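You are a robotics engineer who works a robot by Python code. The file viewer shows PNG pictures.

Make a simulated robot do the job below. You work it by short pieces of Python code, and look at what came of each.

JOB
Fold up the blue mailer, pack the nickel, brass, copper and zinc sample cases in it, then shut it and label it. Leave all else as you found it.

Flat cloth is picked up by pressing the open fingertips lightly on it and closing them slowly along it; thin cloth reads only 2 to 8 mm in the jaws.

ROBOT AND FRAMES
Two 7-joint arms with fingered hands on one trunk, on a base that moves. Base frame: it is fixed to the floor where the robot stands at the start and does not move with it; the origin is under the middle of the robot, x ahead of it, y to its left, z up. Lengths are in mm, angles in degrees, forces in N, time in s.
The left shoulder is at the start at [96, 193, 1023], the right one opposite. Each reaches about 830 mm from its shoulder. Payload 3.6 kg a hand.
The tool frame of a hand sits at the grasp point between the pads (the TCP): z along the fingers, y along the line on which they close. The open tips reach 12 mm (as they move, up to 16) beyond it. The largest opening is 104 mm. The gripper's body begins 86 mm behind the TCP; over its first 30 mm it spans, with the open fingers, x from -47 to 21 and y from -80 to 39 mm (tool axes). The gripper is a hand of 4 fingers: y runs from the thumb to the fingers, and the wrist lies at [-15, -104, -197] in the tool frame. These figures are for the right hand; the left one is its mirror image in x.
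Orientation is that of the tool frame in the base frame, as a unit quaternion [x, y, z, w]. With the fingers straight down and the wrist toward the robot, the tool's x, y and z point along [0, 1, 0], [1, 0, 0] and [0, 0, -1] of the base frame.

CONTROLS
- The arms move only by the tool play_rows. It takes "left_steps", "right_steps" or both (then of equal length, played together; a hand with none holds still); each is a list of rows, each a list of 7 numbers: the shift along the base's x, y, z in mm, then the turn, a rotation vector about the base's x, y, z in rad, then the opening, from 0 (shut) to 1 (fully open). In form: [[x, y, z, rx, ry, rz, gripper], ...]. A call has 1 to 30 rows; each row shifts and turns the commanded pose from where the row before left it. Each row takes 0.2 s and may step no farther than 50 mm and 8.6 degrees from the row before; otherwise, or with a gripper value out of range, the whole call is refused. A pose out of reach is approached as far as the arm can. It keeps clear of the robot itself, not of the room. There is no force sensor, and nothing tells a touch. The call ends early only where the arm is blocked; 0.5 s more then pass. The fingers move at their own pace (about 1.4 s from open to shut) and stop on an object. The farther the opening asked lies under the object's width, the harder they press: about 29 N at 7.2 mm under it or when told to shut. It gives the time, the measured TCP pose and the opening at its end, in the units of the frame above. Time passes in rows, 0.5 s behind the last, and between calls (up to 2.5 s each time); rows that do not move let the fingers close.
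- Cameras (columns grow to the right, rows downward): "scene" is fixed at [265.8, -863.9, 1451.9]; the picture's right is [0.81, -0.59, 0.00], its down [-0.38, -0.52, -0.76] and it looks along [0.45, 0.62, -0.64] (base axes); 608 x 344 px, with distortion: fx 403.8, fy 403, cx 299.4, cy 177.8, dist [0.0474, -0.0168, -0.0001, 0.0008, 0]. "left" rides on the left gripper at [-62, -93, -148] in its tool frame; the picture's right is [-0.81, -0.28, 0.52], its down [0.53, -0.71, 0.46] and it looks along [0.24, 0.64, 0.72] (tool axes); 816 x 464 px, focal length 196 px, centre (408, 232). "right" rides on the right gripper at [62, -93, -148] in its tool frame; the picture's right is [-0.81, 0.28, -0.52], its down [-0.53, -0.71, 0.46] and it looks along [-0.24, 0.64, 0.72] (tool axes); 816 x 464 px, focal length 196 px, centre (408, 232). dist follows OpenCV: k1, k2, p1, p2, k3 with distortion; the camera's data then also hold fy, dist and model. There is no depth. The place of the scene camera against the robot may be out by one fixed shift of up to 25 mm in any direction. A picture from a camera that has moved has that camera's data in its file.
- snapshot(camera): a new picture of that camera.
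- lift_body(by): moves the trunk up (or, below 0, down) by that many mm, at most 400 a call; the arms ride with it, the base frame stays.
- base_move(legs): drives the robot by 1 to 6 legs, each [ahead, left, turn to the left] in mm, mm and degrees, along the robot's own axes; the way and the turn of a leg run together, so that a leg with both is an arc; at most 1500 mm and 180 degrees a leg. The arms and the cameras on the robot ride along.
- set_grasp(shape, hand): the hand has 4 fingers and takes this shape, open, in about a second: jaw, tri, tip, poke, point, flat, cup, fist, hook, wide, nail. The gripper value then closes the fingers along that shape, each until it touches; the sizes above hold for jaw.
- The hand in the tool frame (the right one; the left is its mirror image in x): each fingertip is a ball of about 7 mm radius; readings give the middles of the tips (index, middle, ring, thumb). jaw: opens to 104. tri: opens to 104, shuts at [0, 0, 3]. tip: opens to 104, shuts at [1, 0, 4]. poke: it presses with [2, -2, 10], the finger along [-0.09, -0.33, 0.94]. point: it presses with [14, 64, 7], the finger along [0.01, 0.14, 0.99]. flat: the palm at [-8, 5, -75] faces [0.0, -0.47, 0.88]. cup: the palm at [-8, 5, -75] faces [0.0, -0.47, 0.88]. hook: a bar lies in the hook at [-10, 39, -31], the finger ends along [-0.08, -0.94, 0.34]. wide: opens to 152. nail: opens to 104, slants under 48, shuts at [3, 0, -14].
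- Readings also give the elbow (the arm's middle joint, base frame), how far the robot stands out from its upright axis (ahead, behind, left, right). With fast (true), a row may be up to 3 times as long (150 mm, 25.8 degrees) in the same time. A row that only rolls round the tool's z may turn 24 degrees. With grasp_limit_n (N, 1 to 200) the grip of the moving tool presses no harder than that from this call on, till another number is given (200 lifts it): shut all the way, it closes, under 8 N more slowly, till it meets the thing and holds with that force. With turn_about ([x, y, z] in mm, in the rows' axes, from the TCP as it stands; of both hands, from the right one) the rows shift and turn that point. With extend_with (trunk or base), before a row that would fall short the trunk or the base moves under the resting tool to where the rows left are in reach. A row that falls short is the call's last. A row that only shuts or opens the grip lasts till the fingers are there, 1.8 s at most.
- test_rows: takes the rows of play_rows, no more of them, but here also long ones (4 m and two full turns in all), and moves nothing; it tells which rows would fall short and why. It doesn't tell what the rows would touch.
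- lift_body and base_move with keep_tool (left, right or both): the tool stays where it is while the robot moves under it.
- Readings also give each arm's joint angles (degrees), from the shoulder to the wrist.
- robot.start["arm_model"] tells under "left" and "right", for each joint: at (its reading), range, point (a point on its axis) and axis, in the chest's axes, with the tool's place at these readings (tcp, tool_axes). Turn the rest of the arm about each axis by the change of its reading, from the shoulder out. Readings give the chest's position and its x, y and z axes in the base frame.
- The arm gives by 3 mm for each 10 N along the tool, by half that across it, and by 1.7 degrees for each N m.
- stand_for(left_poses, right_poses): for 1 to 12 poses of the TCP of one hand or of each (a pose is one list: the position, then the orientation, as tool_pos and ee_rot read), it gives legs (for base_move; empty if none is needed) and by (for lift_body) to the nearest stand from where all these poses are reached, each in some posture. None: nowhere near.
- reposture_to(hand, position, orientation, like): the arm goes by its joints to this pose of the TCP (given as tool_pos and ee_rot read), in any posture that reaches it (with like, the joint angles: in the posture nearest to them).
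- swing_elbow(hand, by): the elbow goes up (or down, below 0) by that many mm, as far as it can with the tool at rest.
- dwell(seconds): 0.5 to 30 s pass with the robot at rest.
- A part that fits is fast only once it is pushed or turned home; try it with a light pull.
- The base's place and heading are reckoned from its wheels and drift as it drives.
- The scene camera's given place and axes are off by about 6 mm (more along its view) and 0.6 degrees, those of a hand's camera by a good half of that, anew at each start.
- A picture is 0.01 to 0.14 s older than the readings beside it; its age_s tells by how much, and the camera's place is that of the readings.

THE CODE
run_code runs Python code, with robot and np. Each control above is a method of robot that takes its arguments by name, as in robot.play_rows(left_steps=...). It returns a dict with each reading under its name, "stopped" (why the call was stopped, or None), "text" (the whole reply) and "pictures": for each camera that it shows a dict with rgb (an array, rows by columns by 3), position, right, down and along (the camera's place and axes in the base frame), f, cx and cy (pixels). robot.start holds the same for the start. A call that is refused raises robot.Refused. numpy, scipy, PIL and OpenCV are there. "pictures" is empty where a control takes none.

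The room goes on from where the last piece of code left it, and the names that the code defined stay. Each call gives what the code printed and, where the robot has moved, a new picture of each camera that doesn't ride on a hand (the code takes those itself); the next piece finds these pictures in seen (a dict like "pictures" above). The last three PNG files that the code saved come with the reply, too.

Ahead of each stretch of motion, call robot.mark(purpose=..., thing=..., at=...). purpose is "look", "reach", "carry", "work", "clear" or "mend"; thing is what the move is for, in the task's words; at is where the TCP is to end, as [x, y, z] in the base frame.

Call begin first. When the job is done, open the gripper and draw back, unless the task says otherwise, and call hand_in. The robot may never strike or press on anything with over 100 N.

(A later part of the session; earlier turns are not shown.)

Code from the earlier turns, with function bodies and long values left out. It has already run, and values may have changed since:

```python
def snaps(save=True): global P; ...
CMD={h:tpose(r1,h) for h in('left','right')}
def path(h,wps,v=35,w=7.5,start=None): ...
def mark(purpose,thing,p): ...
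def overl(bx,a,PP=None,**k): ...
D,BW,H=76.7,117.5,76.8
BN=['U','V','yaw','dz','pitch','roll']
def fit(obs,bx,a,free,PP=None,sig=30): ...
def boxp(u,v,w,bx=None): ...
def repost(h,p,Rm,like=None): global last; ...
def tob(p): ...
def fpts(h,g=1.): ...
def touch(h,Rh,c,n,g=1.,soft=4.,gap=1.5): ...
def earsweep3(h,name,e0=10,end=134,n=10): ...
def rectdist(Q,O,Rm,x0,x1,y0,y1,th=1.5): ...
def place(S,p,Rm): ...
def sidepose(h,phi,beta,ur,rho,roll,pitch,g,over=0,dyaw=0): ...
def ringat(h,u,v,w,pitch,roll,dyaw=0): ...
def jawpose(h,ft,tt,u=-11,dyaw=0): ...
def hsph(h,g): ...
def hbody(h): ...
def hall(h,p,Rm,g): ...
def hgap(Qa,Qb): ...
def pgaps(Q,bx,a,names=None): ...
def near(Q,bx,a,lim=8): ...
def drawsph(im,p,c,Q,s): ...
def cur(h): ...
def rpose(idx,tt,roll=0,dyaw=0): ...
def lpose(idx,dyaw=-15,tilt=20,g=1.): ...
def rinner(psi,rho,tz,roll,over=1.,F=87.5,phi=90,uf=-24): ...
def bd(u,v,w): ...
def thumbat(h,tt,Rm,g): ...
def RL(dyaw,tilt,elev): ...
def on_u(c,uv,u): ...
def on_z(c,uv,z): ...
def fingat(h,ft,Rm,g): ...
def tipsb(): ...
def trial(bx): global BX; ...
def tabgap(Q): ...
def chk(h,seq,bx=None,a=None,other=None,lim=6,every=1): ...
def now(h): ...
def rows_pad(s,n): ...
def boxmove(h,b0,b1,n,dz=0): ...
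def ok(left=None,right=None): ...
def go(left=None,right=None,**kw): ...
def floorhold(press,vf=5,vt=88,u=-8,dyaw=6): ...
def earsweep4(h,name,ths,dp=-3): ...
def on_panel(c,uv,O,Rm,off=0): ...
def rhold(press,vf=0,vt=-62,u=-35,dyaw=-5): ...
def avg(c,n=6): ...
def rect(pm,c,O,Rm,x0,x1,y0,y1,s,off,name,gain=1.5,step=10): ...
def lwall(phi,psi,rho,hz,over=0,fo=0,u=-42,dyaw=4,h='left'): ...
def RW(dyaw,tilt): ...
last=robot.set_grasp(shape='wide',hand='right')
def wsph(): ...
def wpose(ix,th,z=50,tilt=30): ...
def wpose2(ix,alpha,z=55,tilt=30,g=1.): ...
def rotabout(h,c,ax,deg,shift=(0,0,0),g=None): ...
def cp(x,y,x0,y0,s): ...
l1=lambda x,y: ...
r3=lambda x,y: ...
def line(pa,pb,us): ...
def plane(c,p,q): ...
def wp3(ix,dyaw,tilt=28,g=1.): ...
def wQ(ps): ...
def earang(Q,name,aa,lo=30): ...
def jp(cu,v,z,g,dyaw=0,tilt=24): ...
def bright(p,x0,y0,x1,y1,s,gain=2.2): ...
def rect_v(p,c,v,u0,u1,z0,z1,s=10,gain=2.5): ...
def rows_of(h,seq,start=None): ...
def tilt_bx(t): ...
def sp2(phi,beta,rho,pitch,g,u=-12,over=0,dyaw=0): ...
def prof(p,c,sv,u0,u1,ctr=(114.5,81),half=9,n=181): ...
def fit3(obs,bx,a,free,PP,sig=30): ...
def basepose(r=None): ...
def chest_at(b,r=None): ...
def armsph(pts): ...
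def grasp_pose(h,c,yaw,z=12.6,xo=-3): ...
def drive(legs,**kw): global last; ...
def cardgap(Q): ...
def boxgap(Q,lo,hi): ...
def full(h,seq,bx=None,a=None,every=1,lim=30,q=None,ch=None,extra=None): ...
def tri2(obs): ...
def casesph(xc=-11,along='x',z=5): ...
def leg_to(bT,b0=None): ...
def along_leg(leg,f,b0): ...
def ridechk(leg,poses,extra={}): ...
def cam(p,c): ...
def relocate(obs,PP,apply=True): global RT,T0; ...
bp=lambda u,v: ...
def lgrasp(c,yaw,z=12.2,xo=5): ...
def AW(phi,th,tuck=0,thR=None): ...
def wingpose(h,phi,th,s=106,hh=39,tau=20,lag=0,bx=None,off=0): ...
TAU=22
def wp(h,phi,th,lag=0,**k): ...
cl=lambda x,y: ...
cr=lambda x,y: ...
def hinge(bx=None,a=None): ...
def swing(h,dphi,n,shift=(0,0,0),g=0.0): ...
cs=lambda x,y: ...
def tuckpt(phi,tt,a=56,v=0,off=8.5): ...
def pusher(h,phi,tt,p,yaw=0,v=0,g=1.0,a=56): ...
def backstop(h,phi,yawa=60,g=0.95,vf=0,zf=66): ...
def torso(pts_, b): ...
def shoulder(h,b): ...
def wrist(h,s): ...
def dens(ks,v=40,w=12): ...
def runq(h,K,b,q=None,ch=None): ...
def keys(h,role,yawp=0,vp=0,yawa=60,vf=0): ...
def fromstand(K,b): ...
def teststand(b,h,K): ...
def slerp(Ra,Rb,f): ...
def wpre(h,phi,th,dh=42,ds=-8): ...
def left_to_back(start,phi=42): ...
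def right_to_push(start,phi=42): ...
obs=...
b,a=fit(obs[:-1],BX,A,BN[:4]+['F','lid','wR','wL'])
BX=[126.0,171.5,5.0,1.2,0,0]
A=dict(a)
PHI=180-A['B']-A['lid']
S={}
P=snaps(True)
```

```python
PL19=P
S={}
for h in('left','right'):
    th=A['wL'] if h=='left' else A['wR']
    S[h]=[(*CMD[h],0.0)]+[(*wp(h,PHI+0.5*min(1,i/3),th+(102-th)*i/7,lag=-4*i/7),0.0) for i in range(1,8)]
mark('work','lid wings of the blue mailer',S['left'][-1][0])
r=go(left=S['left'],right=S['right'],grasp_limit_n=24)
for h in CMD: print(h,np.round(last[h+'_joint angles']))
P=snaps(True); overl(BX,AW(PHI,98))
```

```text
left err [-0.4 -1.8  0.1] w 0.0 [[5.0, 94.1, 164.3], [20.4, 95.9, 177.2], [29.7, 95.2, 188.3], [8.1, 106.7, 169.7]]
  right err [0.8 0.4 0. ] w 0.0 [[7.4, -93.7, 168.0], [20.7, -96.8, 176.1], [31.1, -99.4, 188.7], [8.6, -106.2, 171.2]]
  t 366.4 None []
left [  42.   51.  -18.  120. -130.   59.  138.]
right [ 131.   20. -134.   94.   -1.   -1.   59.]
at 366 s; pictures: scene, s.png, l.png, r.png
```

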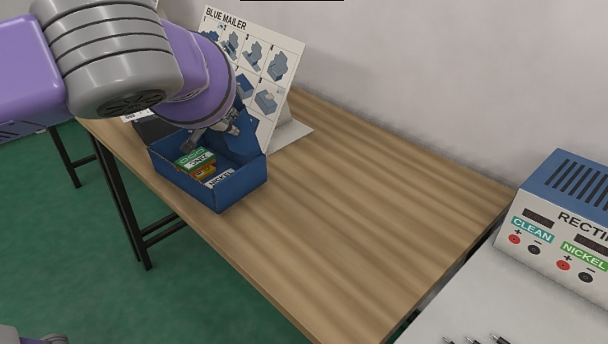

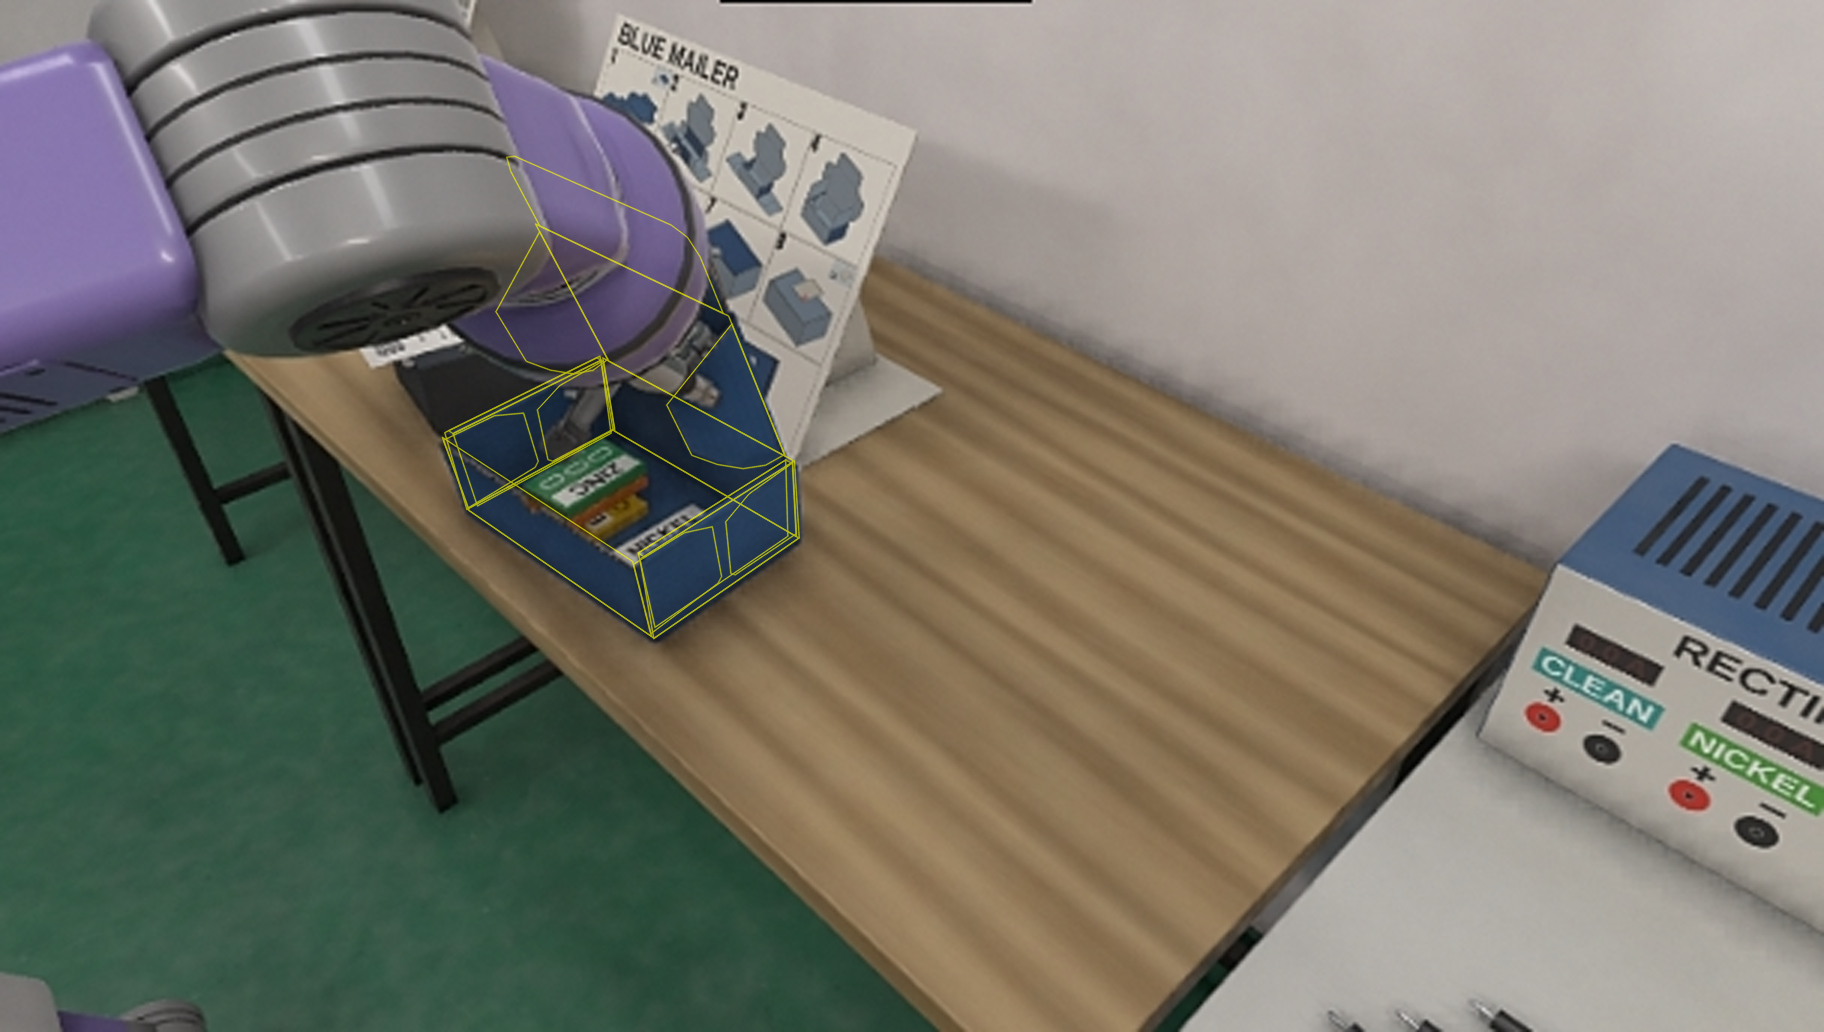

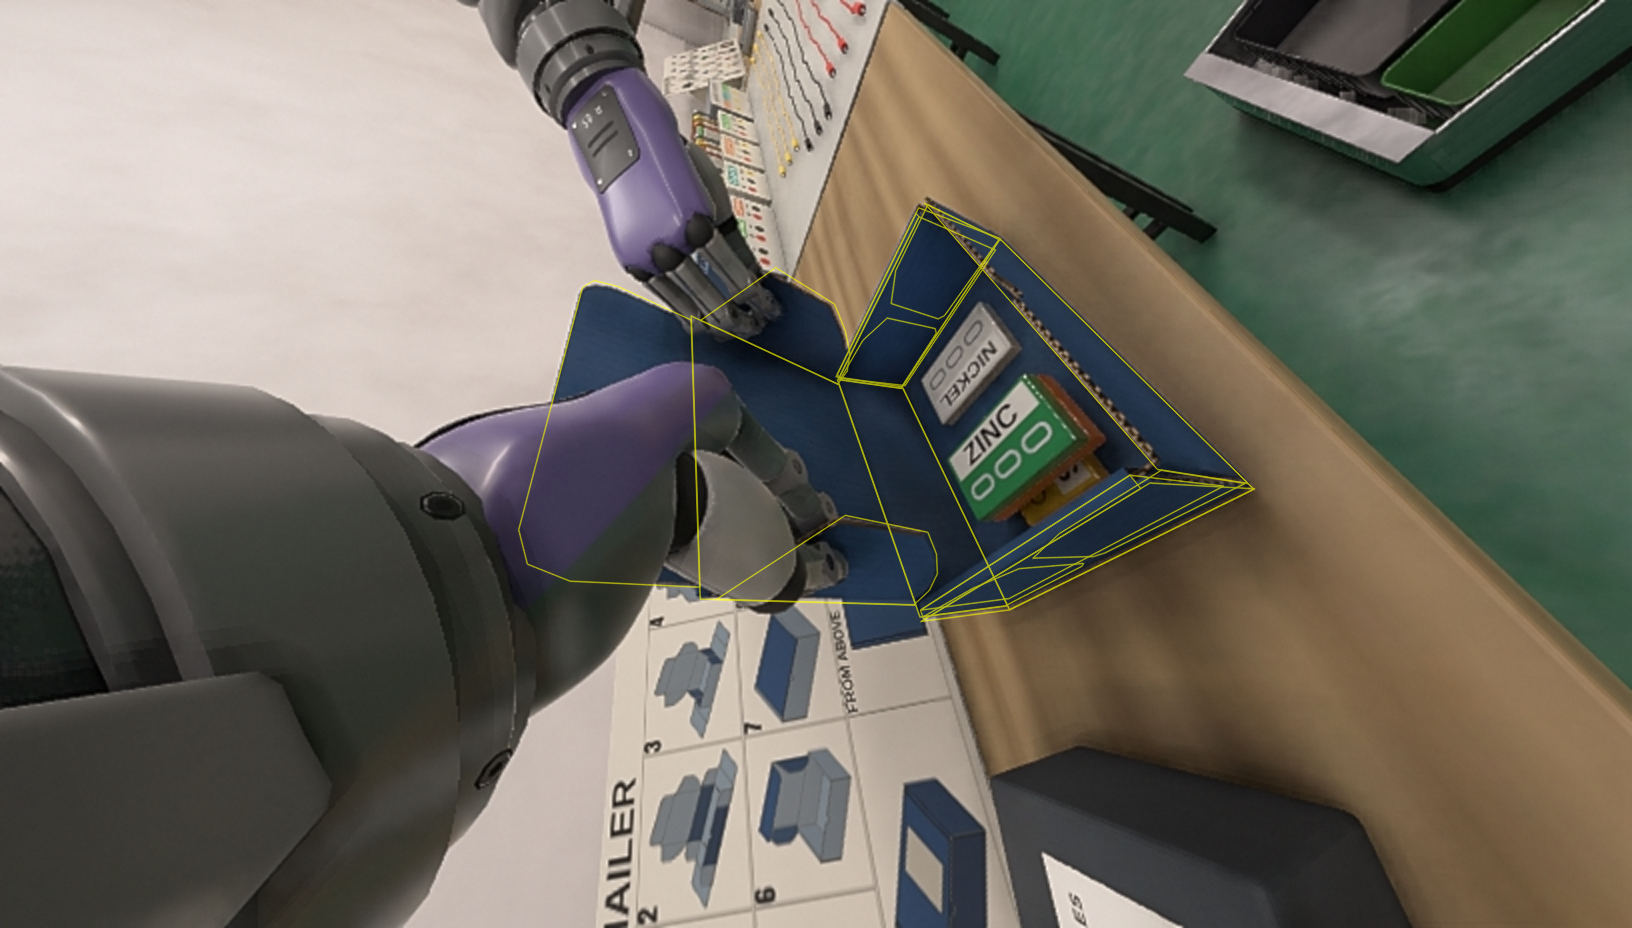

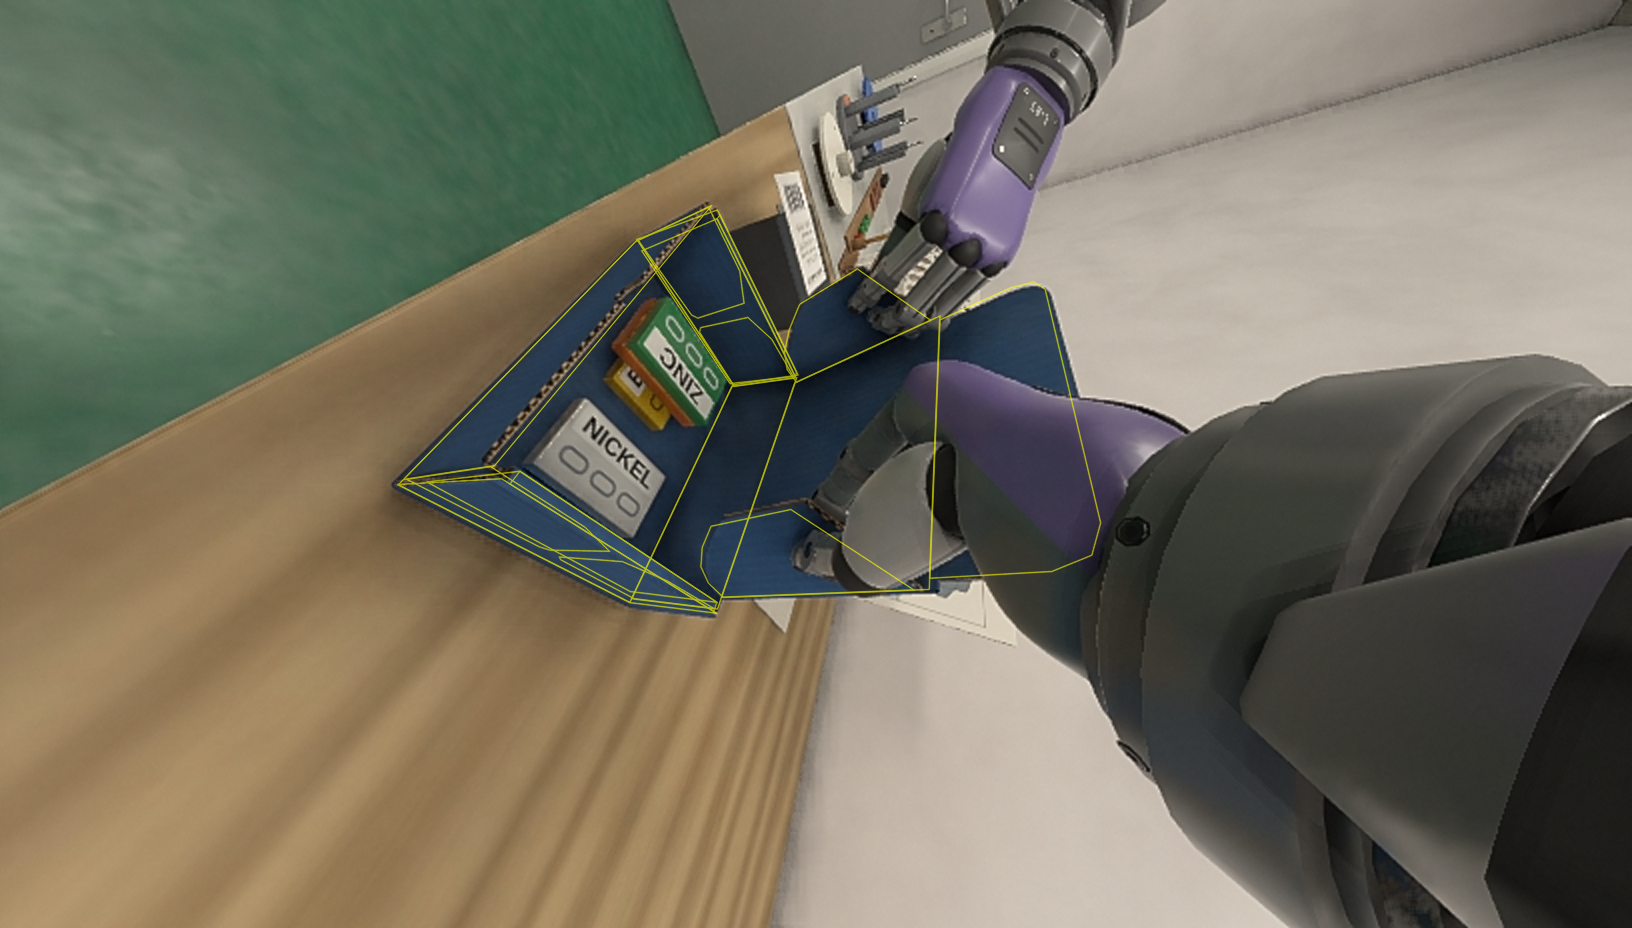

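```python
S={}
phis=np.linspace(PHI+.5,42,11)[1:]
for h in('left','right'):
    S[h]=[(*wp(h,f,np.interp(f,[42,53],[91,102]),lag=np.interp(f,[42,53],[0,-4])),0.0) for f in phis]
mark('work','lid of the blue mailer',S['left'][-1][0])
r=go(left=S['left'],right=S['right'])
for h in CMD: print(h,np.round(last[h+'_joint angles']))
P=snaps(True); overl(BX,AW(42,90))
```

```text
left err [-1.9 -3.7  0.8] w 0.0 [[-30.8, 100.5, 114.0], [-24.4, 100.2, 133.2], [-22.4, 98.2, 147.4], [-30.0, 112.5, 121.3]]
  right err [-1.   1.7  1.2] w 0.0 [[-31.3, -101.3, 115.6], [-23.8, -101.6, 132.2], [-21.7, -101.4, 148.3], [-28.6, -113.5, 122.9]]
  t 368.9 None []
left [   8.   41.   -9.  125. -160.   23.  119.]
right [  95.   39. -110.  104.  -48.  -20.   44.]
at 369 s; pictures: scene, s.png, l.png, r.png
```

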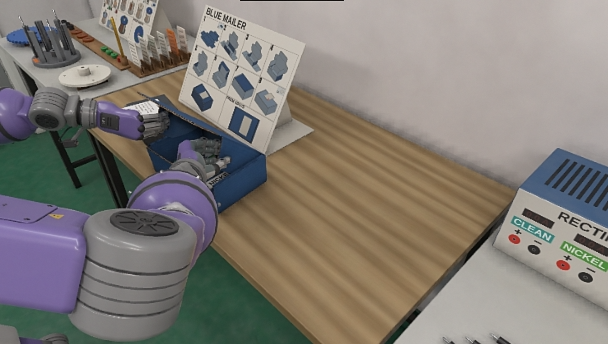

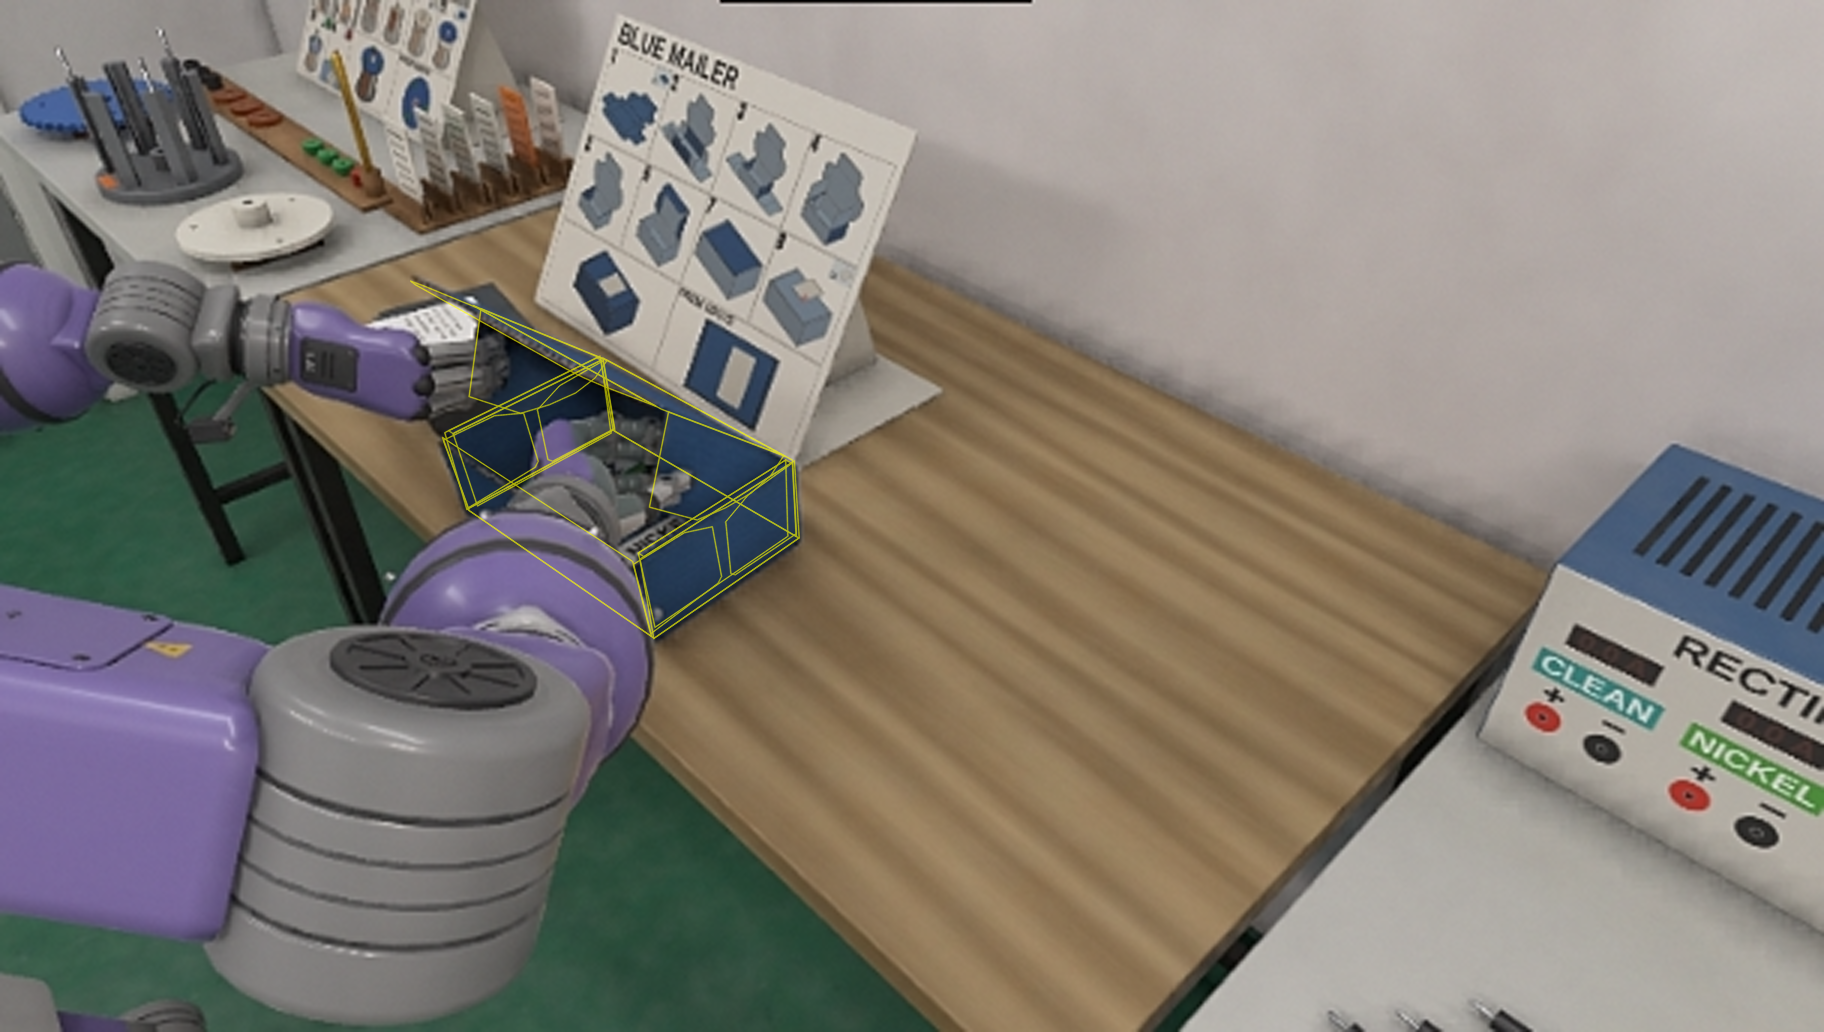

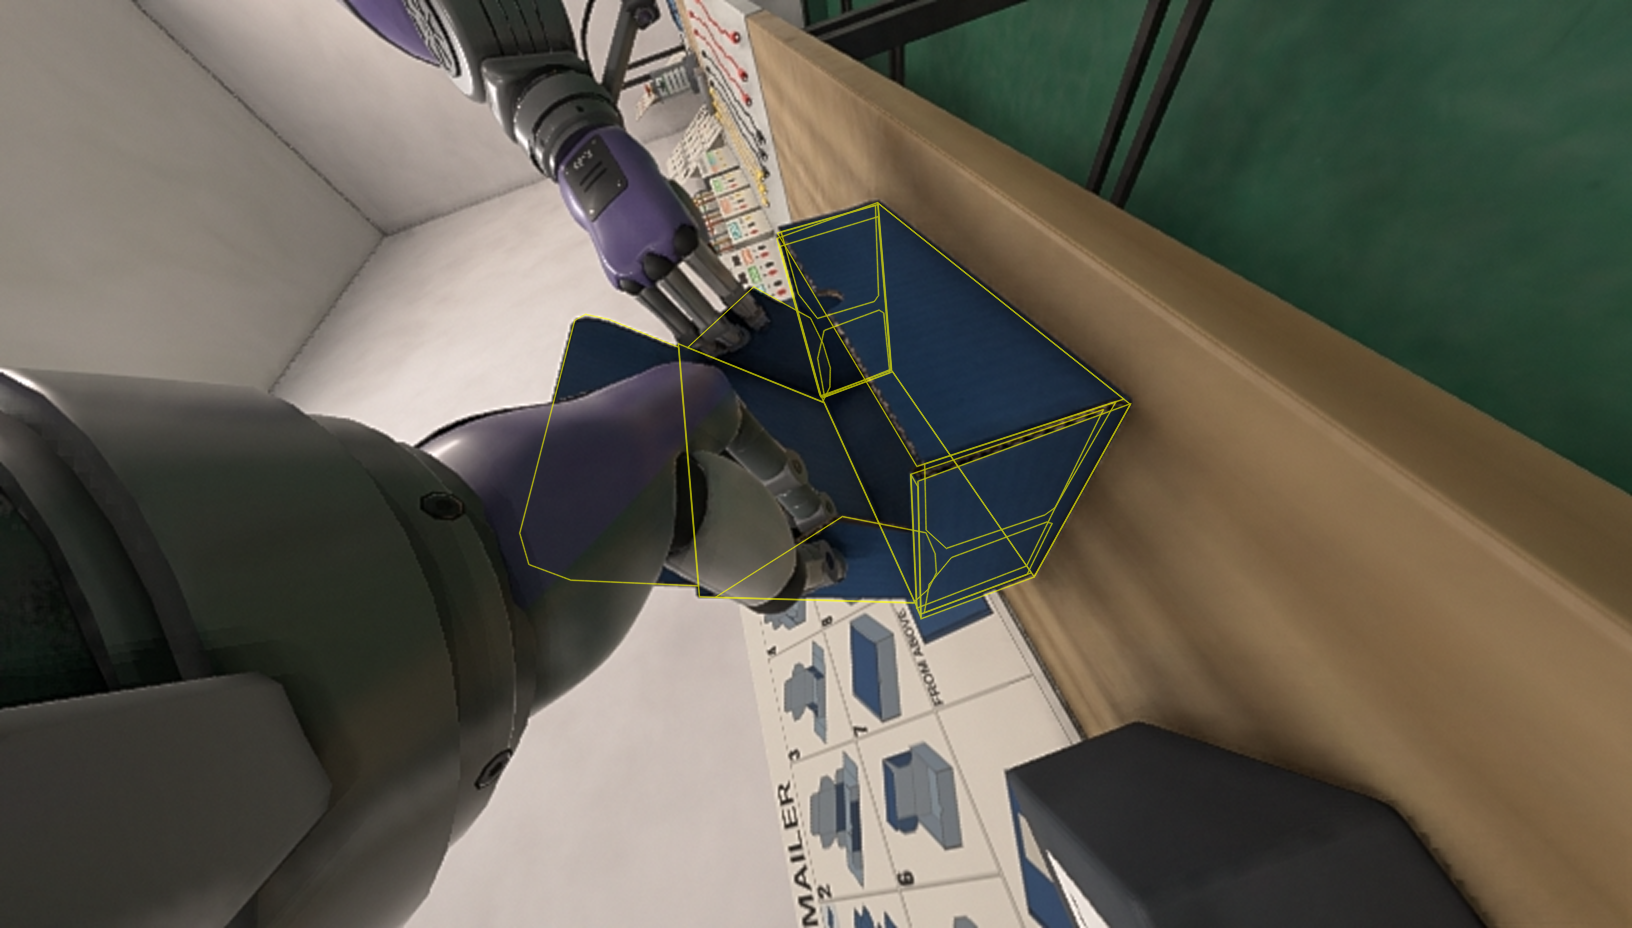

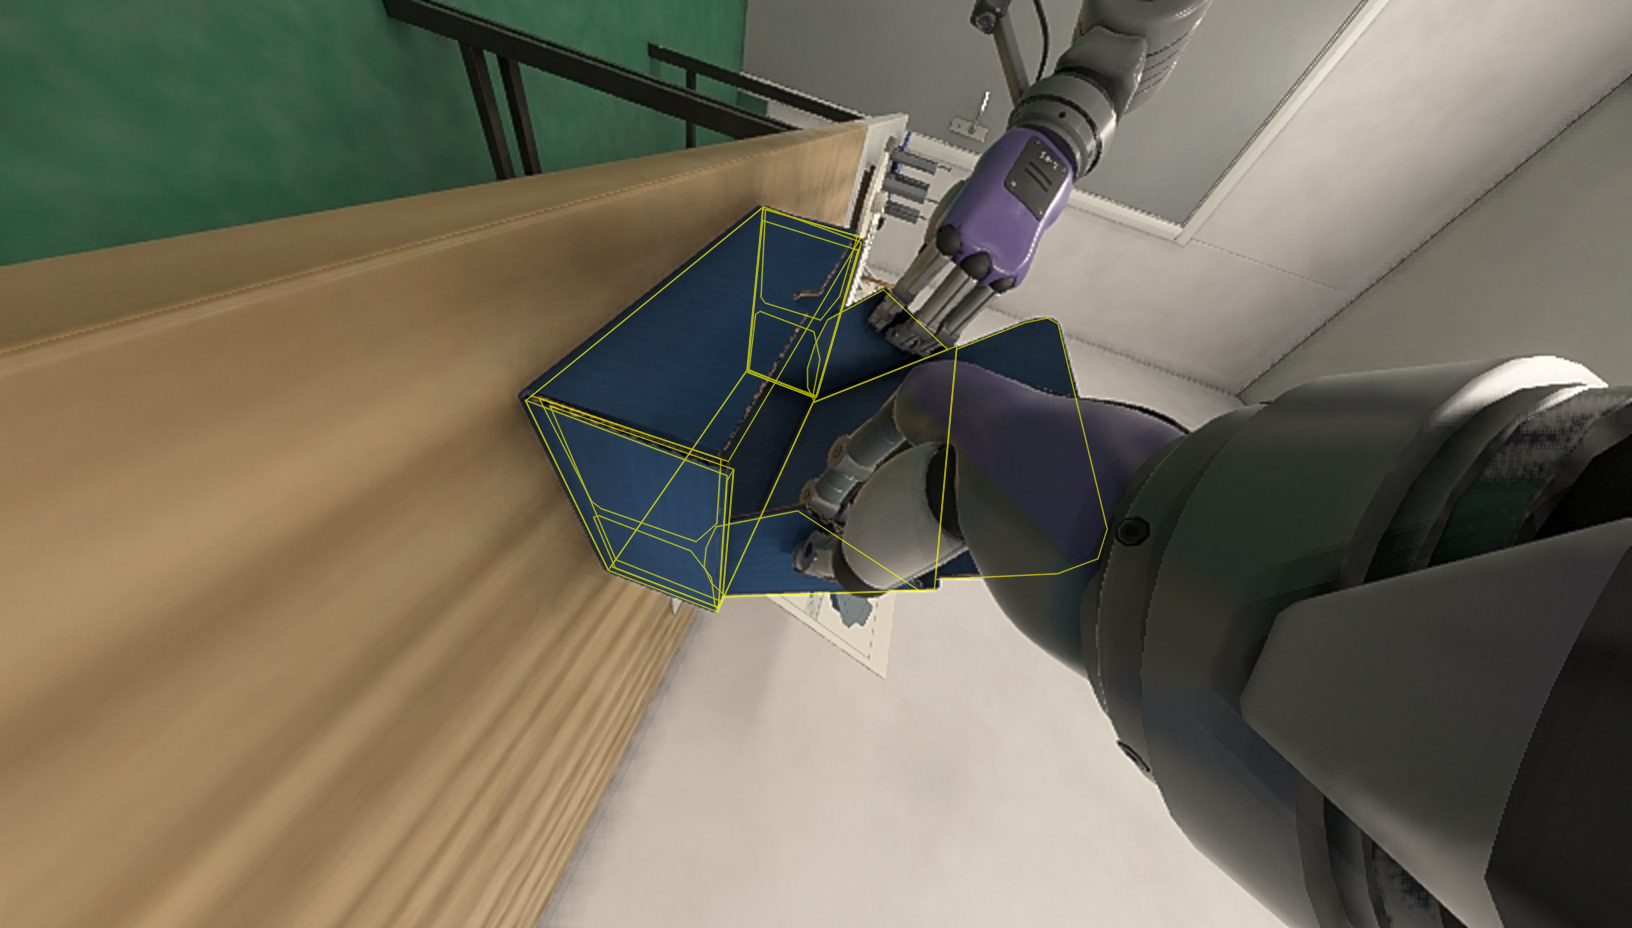

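```python
A=AW(42,90); PC42=P
def left_to_back(start,phi=42):
    p,Rm,g=start; pb,Rb,gb,_,_=backstop('left',phi)
    w=[(p-Rm[:,2]*42+bd(0,2,0),Rm,.28,2),
       (boxp(-72,178,140),slerp(Rm,Rb,.12),.4),
       (boxp(-5,190,178),slerp(Rm,Rb,.55),.7),
       (pb+bd(4,50,46),slerp(Rm,Rb,.92),gb),
       (pb+bd(5,0,12),Rb,gb)]
    return path('left',w,start=start,v=34)
sL=left_to_back((*CMD['left'],.24))
print(len(sL)); chk('left',sL,lim=14,other=(*CMD['right'],0))
print(ok(left=sL))
q=full('left',sL,every=3,lim=25)
```

```text
17
    left 0 {'wL': 13.1}
    left 16 {'B': 5.4, 'lid': 5.4}
True
   l 0 [61, 273, 131] [2, 23, 4, 130, -139, 35, 86] e 0 0 mg 14 el [-393, 459, 146] {'hand-wL': 13.1}
   l 3 [40, 322, 139] [1, 13, 19, 135, -131, 53, 79] e 0 0 mg 9 el [-415, 418, 135] {'hand-wL': 24.8}
   l 6 [55, 354, 155] [13, 23, 18, 136, -140, 74, 108] e 0 0 mg 8 el [-339, 459, 142] {'hand-tuck': 20.0}
   l 9 [104, 360, 178] [41, 47, -6, 120, -133, 87, 142] e 0 0 mg 24 el [-208, 530, 231] {}
   l 12 [164, 318, 163] [74, 44, -39, 92, -125, 89, 154] e 0 0 mg 18 el [-110, 487, 294] {}
   l 15 [193, 248, 128] [93, 29, -64, 58, -112, 85, 159] e 0 0 mg 13 el [-51, 399, 342] {'hand-lid': 15.5}
   l 16 [195, 222, 109] [96, 22, -70, 48, -108, 82, 159] e 0 0 mg 13 el [-43, 363, 347] {'hand-B': 5.4}
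at 369 s; pictures: scene
```

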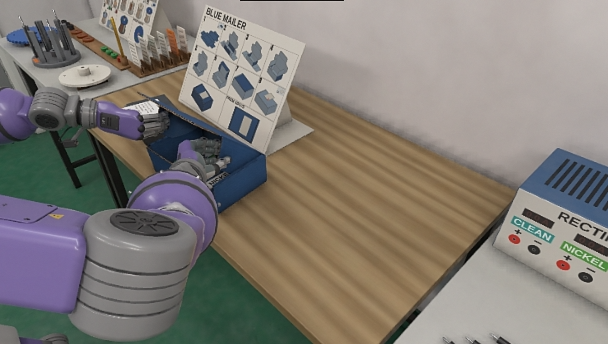

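```python
mark('reach','back wall and lid of the blue mailer',sL[-1][0])
r=go(left=[(*CMD['left'],.24)])
assert last['left_gripper_width']>14, last['left_gripper_width']
r=go(left=sL)
for h in CMD: print(h,np.round(last[h+'_joint angles']))
P=snaps(True); overl(BX,A)
```

```text
left err [-2.2 -0.8 -0.4] w 26.3 [[-30.7, 85.3, 114.3], [-25.4, 85.4, 130.9], [-23.4, 86.1, 147.0], [-30.6, 127.0, 120.0]]
  right err [-1.  -0.3 -0.5] w 0.0 [[-31.0, -102.4, 116.0], [-23.5, -103.4, 132.4], [-21.9, -103.8, 146.0], [-29.7, -114.3, 122.1]]
  t 370.5 None []
  left err [-0.8  0.2  0.2] w 93.8 [[90.6, 0.5, 78.4], [104.9, 9.7, 78.0], [122.3, 15.9, 80.9], [46.1, 88.8, 136.1]]
  right err [-1.1  0.  -0.3] w 0.0 [[-30.3, -101.3, 116.3], [-25.6, -103.0, 131.2], [-22.3, -103.8, 146.7], [-30.3, -114.7, 120.2]]
  t 374.5 None []
left [  84.   13.  -31.   49. -143.   96.  150.]
right [  95.   39. -110.  104.  -48.  -20.   44.]
at 375 s; pictures: scene, s.png, l.png, r.png
```

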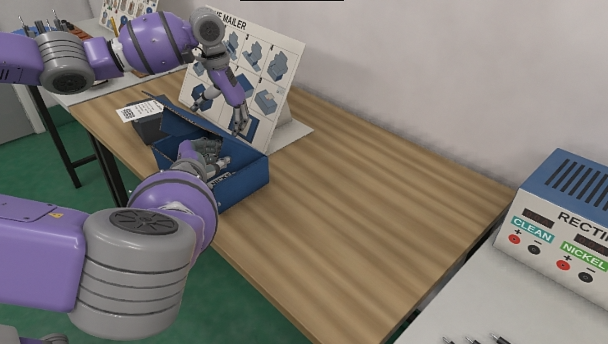

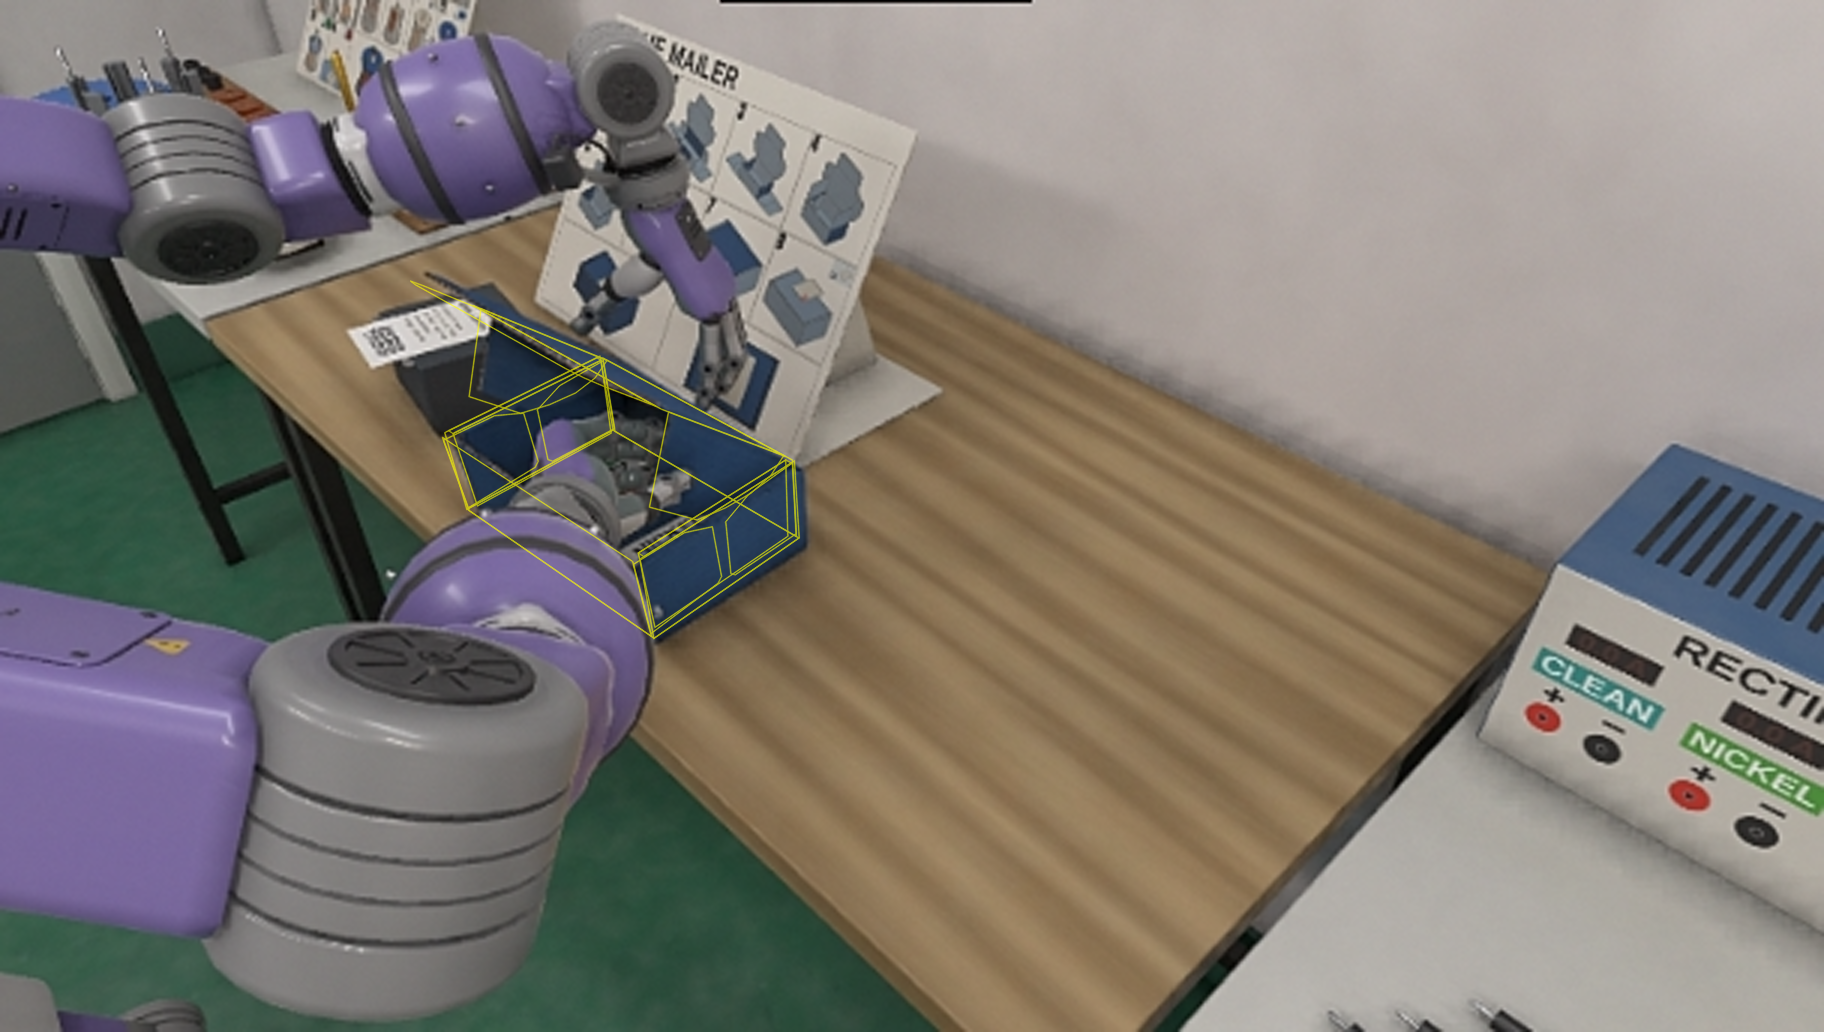

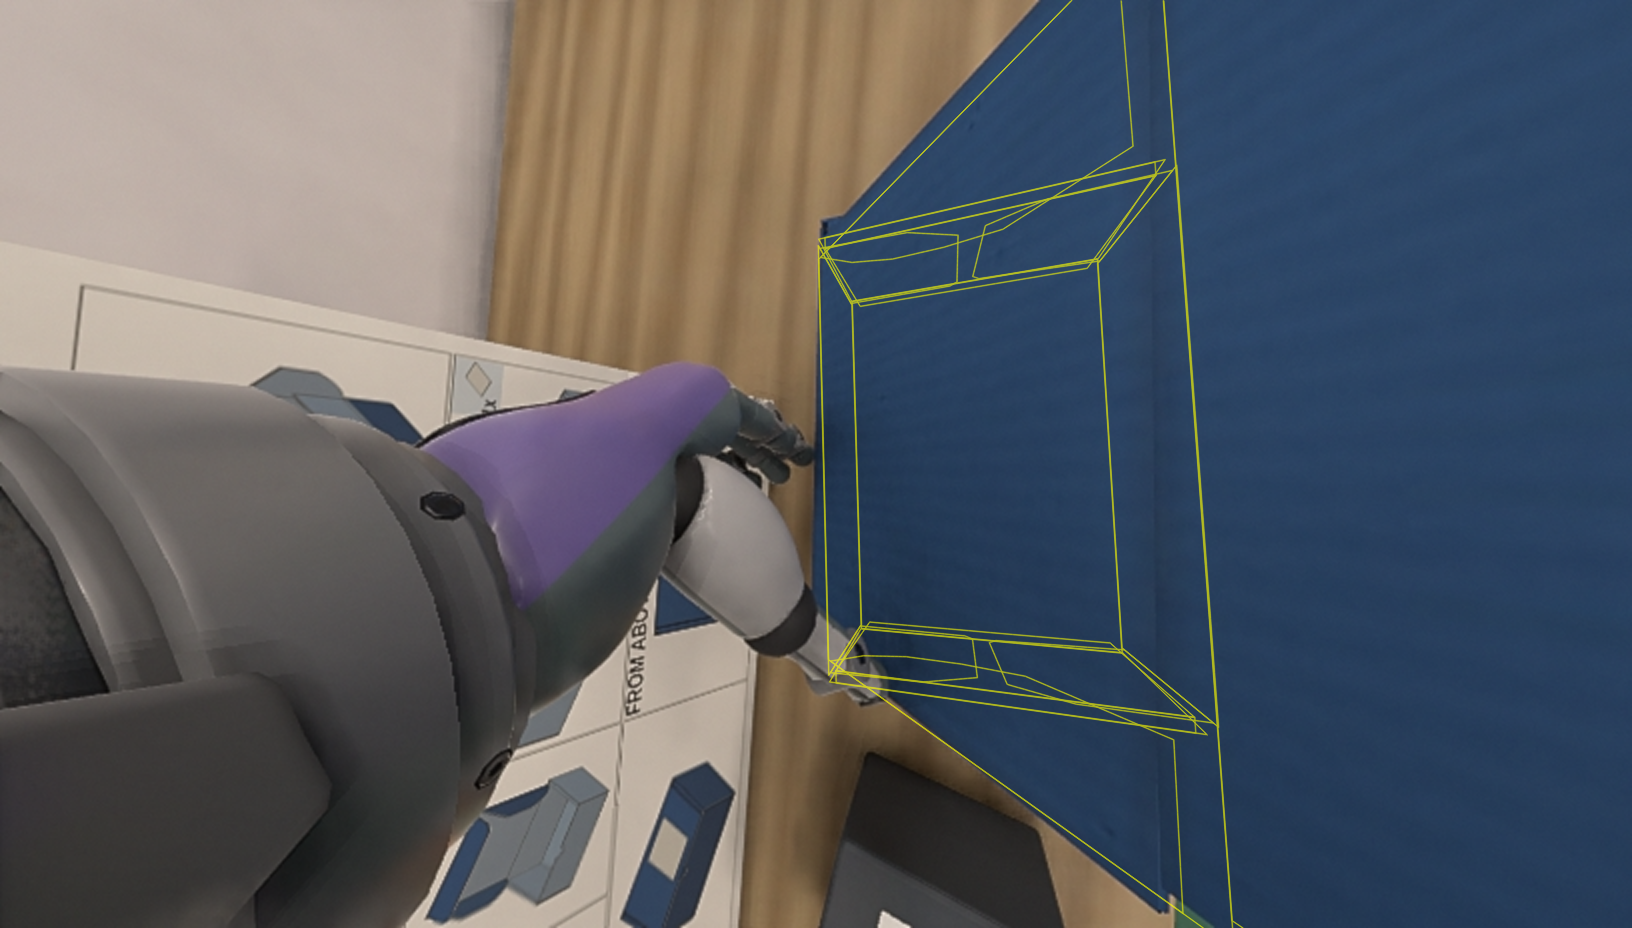

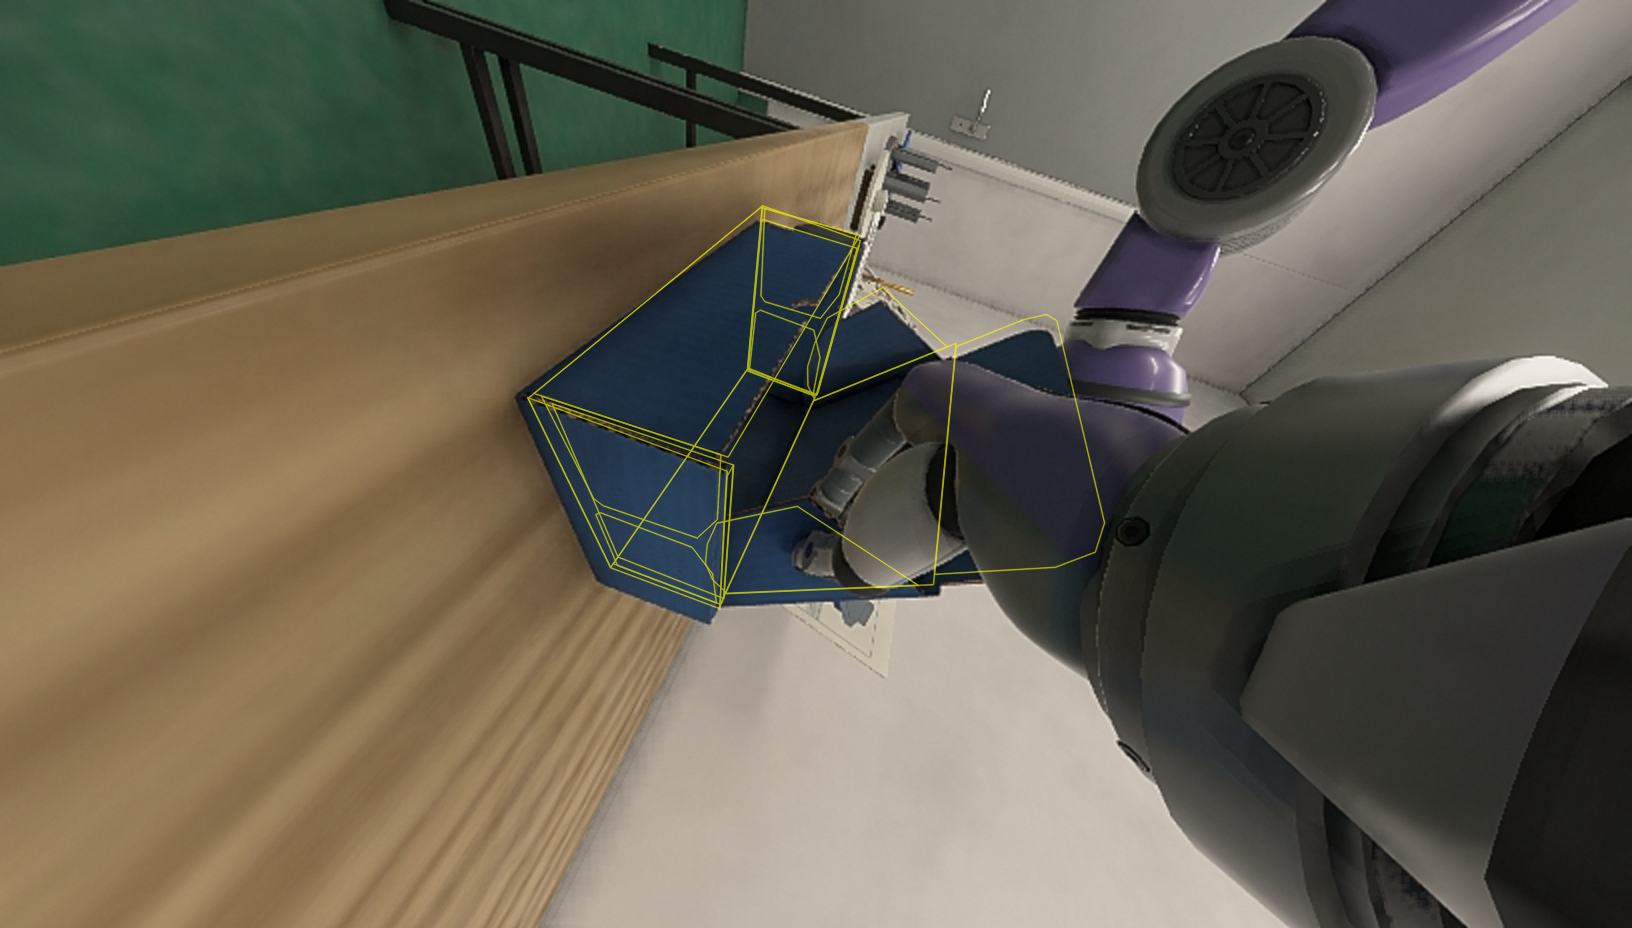

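```python
obs=[('right','base',(-78,-119),(515,397)),('right','F',(-H,-116),(724,460)),('right','base',(-78,119),(761,219)),('right','F',(-H,116),(856,246)),('right','base',(78,-119),(596,581)),('right','oR',(77,-79),(711,624)),
('right','wR',6,(926,593)),('right','lid',3,(940,594)),('right','wL',5,(882,302)),('right','wR',5,(812,497)),
('left','oR',(77,-79),(821,221)),('left','lid',2,(1166,912)),
('scene','oR',(77,-79),(803,469)),('scene','base',(78,-119),(806,545))]
b,a=fit(obs,BX,A,BN[:6]+['F','lid','wR','wL'])
overl(b,a)
print('phi',180-a['B']-a['lid'])
C=cam(P['left'],'left'); print(tob(C['position']) if isinstance(C,dict) and 'position' in C else C.keys() if isinstance(C,dict) else C)
print(hbody('left').round())
```

```text
fit [128.8, 164.6, 2.2, 0.8, -0.4, -0.3] {'F': 86.1, 'B': 89.3, 'lid': 47.4, 'oL': 90, 'wL': 90.2, 'eBL': 90, 'eFL': 90, 'sL': 90, 'iL': 90, 'eFR': 90, 'eBR': 90, 'oR': 90, 'sR': 90, 'iR': 90, 'wR': 99.1, 'tuck': 0} res [0.2, 0.7, 1.5, 0.4, 0.9, 1.5, 3.0, 1.7, 0.8, 0.7, 1.8, 0.6, 1.1, 0.5]
phi 43.261801746979195
[ 15.73839194  16.63135882 278.71836338]
[[  -8.   24.  -87.   13.]
 [  11.   24.  -87.   13.]
 [  31.   24.  -87.   13.]
 [  -8.   14.  -96.   14.]
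 [  11.   14.  -96.   14.]
 [  31.   14.  -96.   14.]
 [  -8.    4. -104.   15.]
 [  11.    4. -104.   15.]
 [  31.    4. -104.   15.]
 [  -8.   -6. -113.   16.]
 [  11.   -6. -113.   16.]
 [  31.   -6. -113.   16.]
 [  -8.  -16. -122.   17.]
 [  11.  -16. -122.   17.]
 [  31.  -16. -122.   17.]
 [  -8.  -26. -130.   18.]
 [  11.  -26. -130.   18.]
 [  31.  -26. -130.   18.]
 [  -8.  -36. -139.   19.]
 [  11.  -36. -139.   19.]
 [  31.  -36. -139.   19.]
 [  -8.  -46. -148.   20.]
 [  11.  -46. -148.   20.]
 [  31.  -46. -148.   20.]
 [  15.  -63. -162.   42.]
 [  15.  -78. -175.   42.]
 [  15. -104. -197.   42.]
 [ -62.  -93. -153.   22.]
 [ -35.  -88. -165.   10.]]
at 375 s; pictures: s.png, l.png, r.png
```

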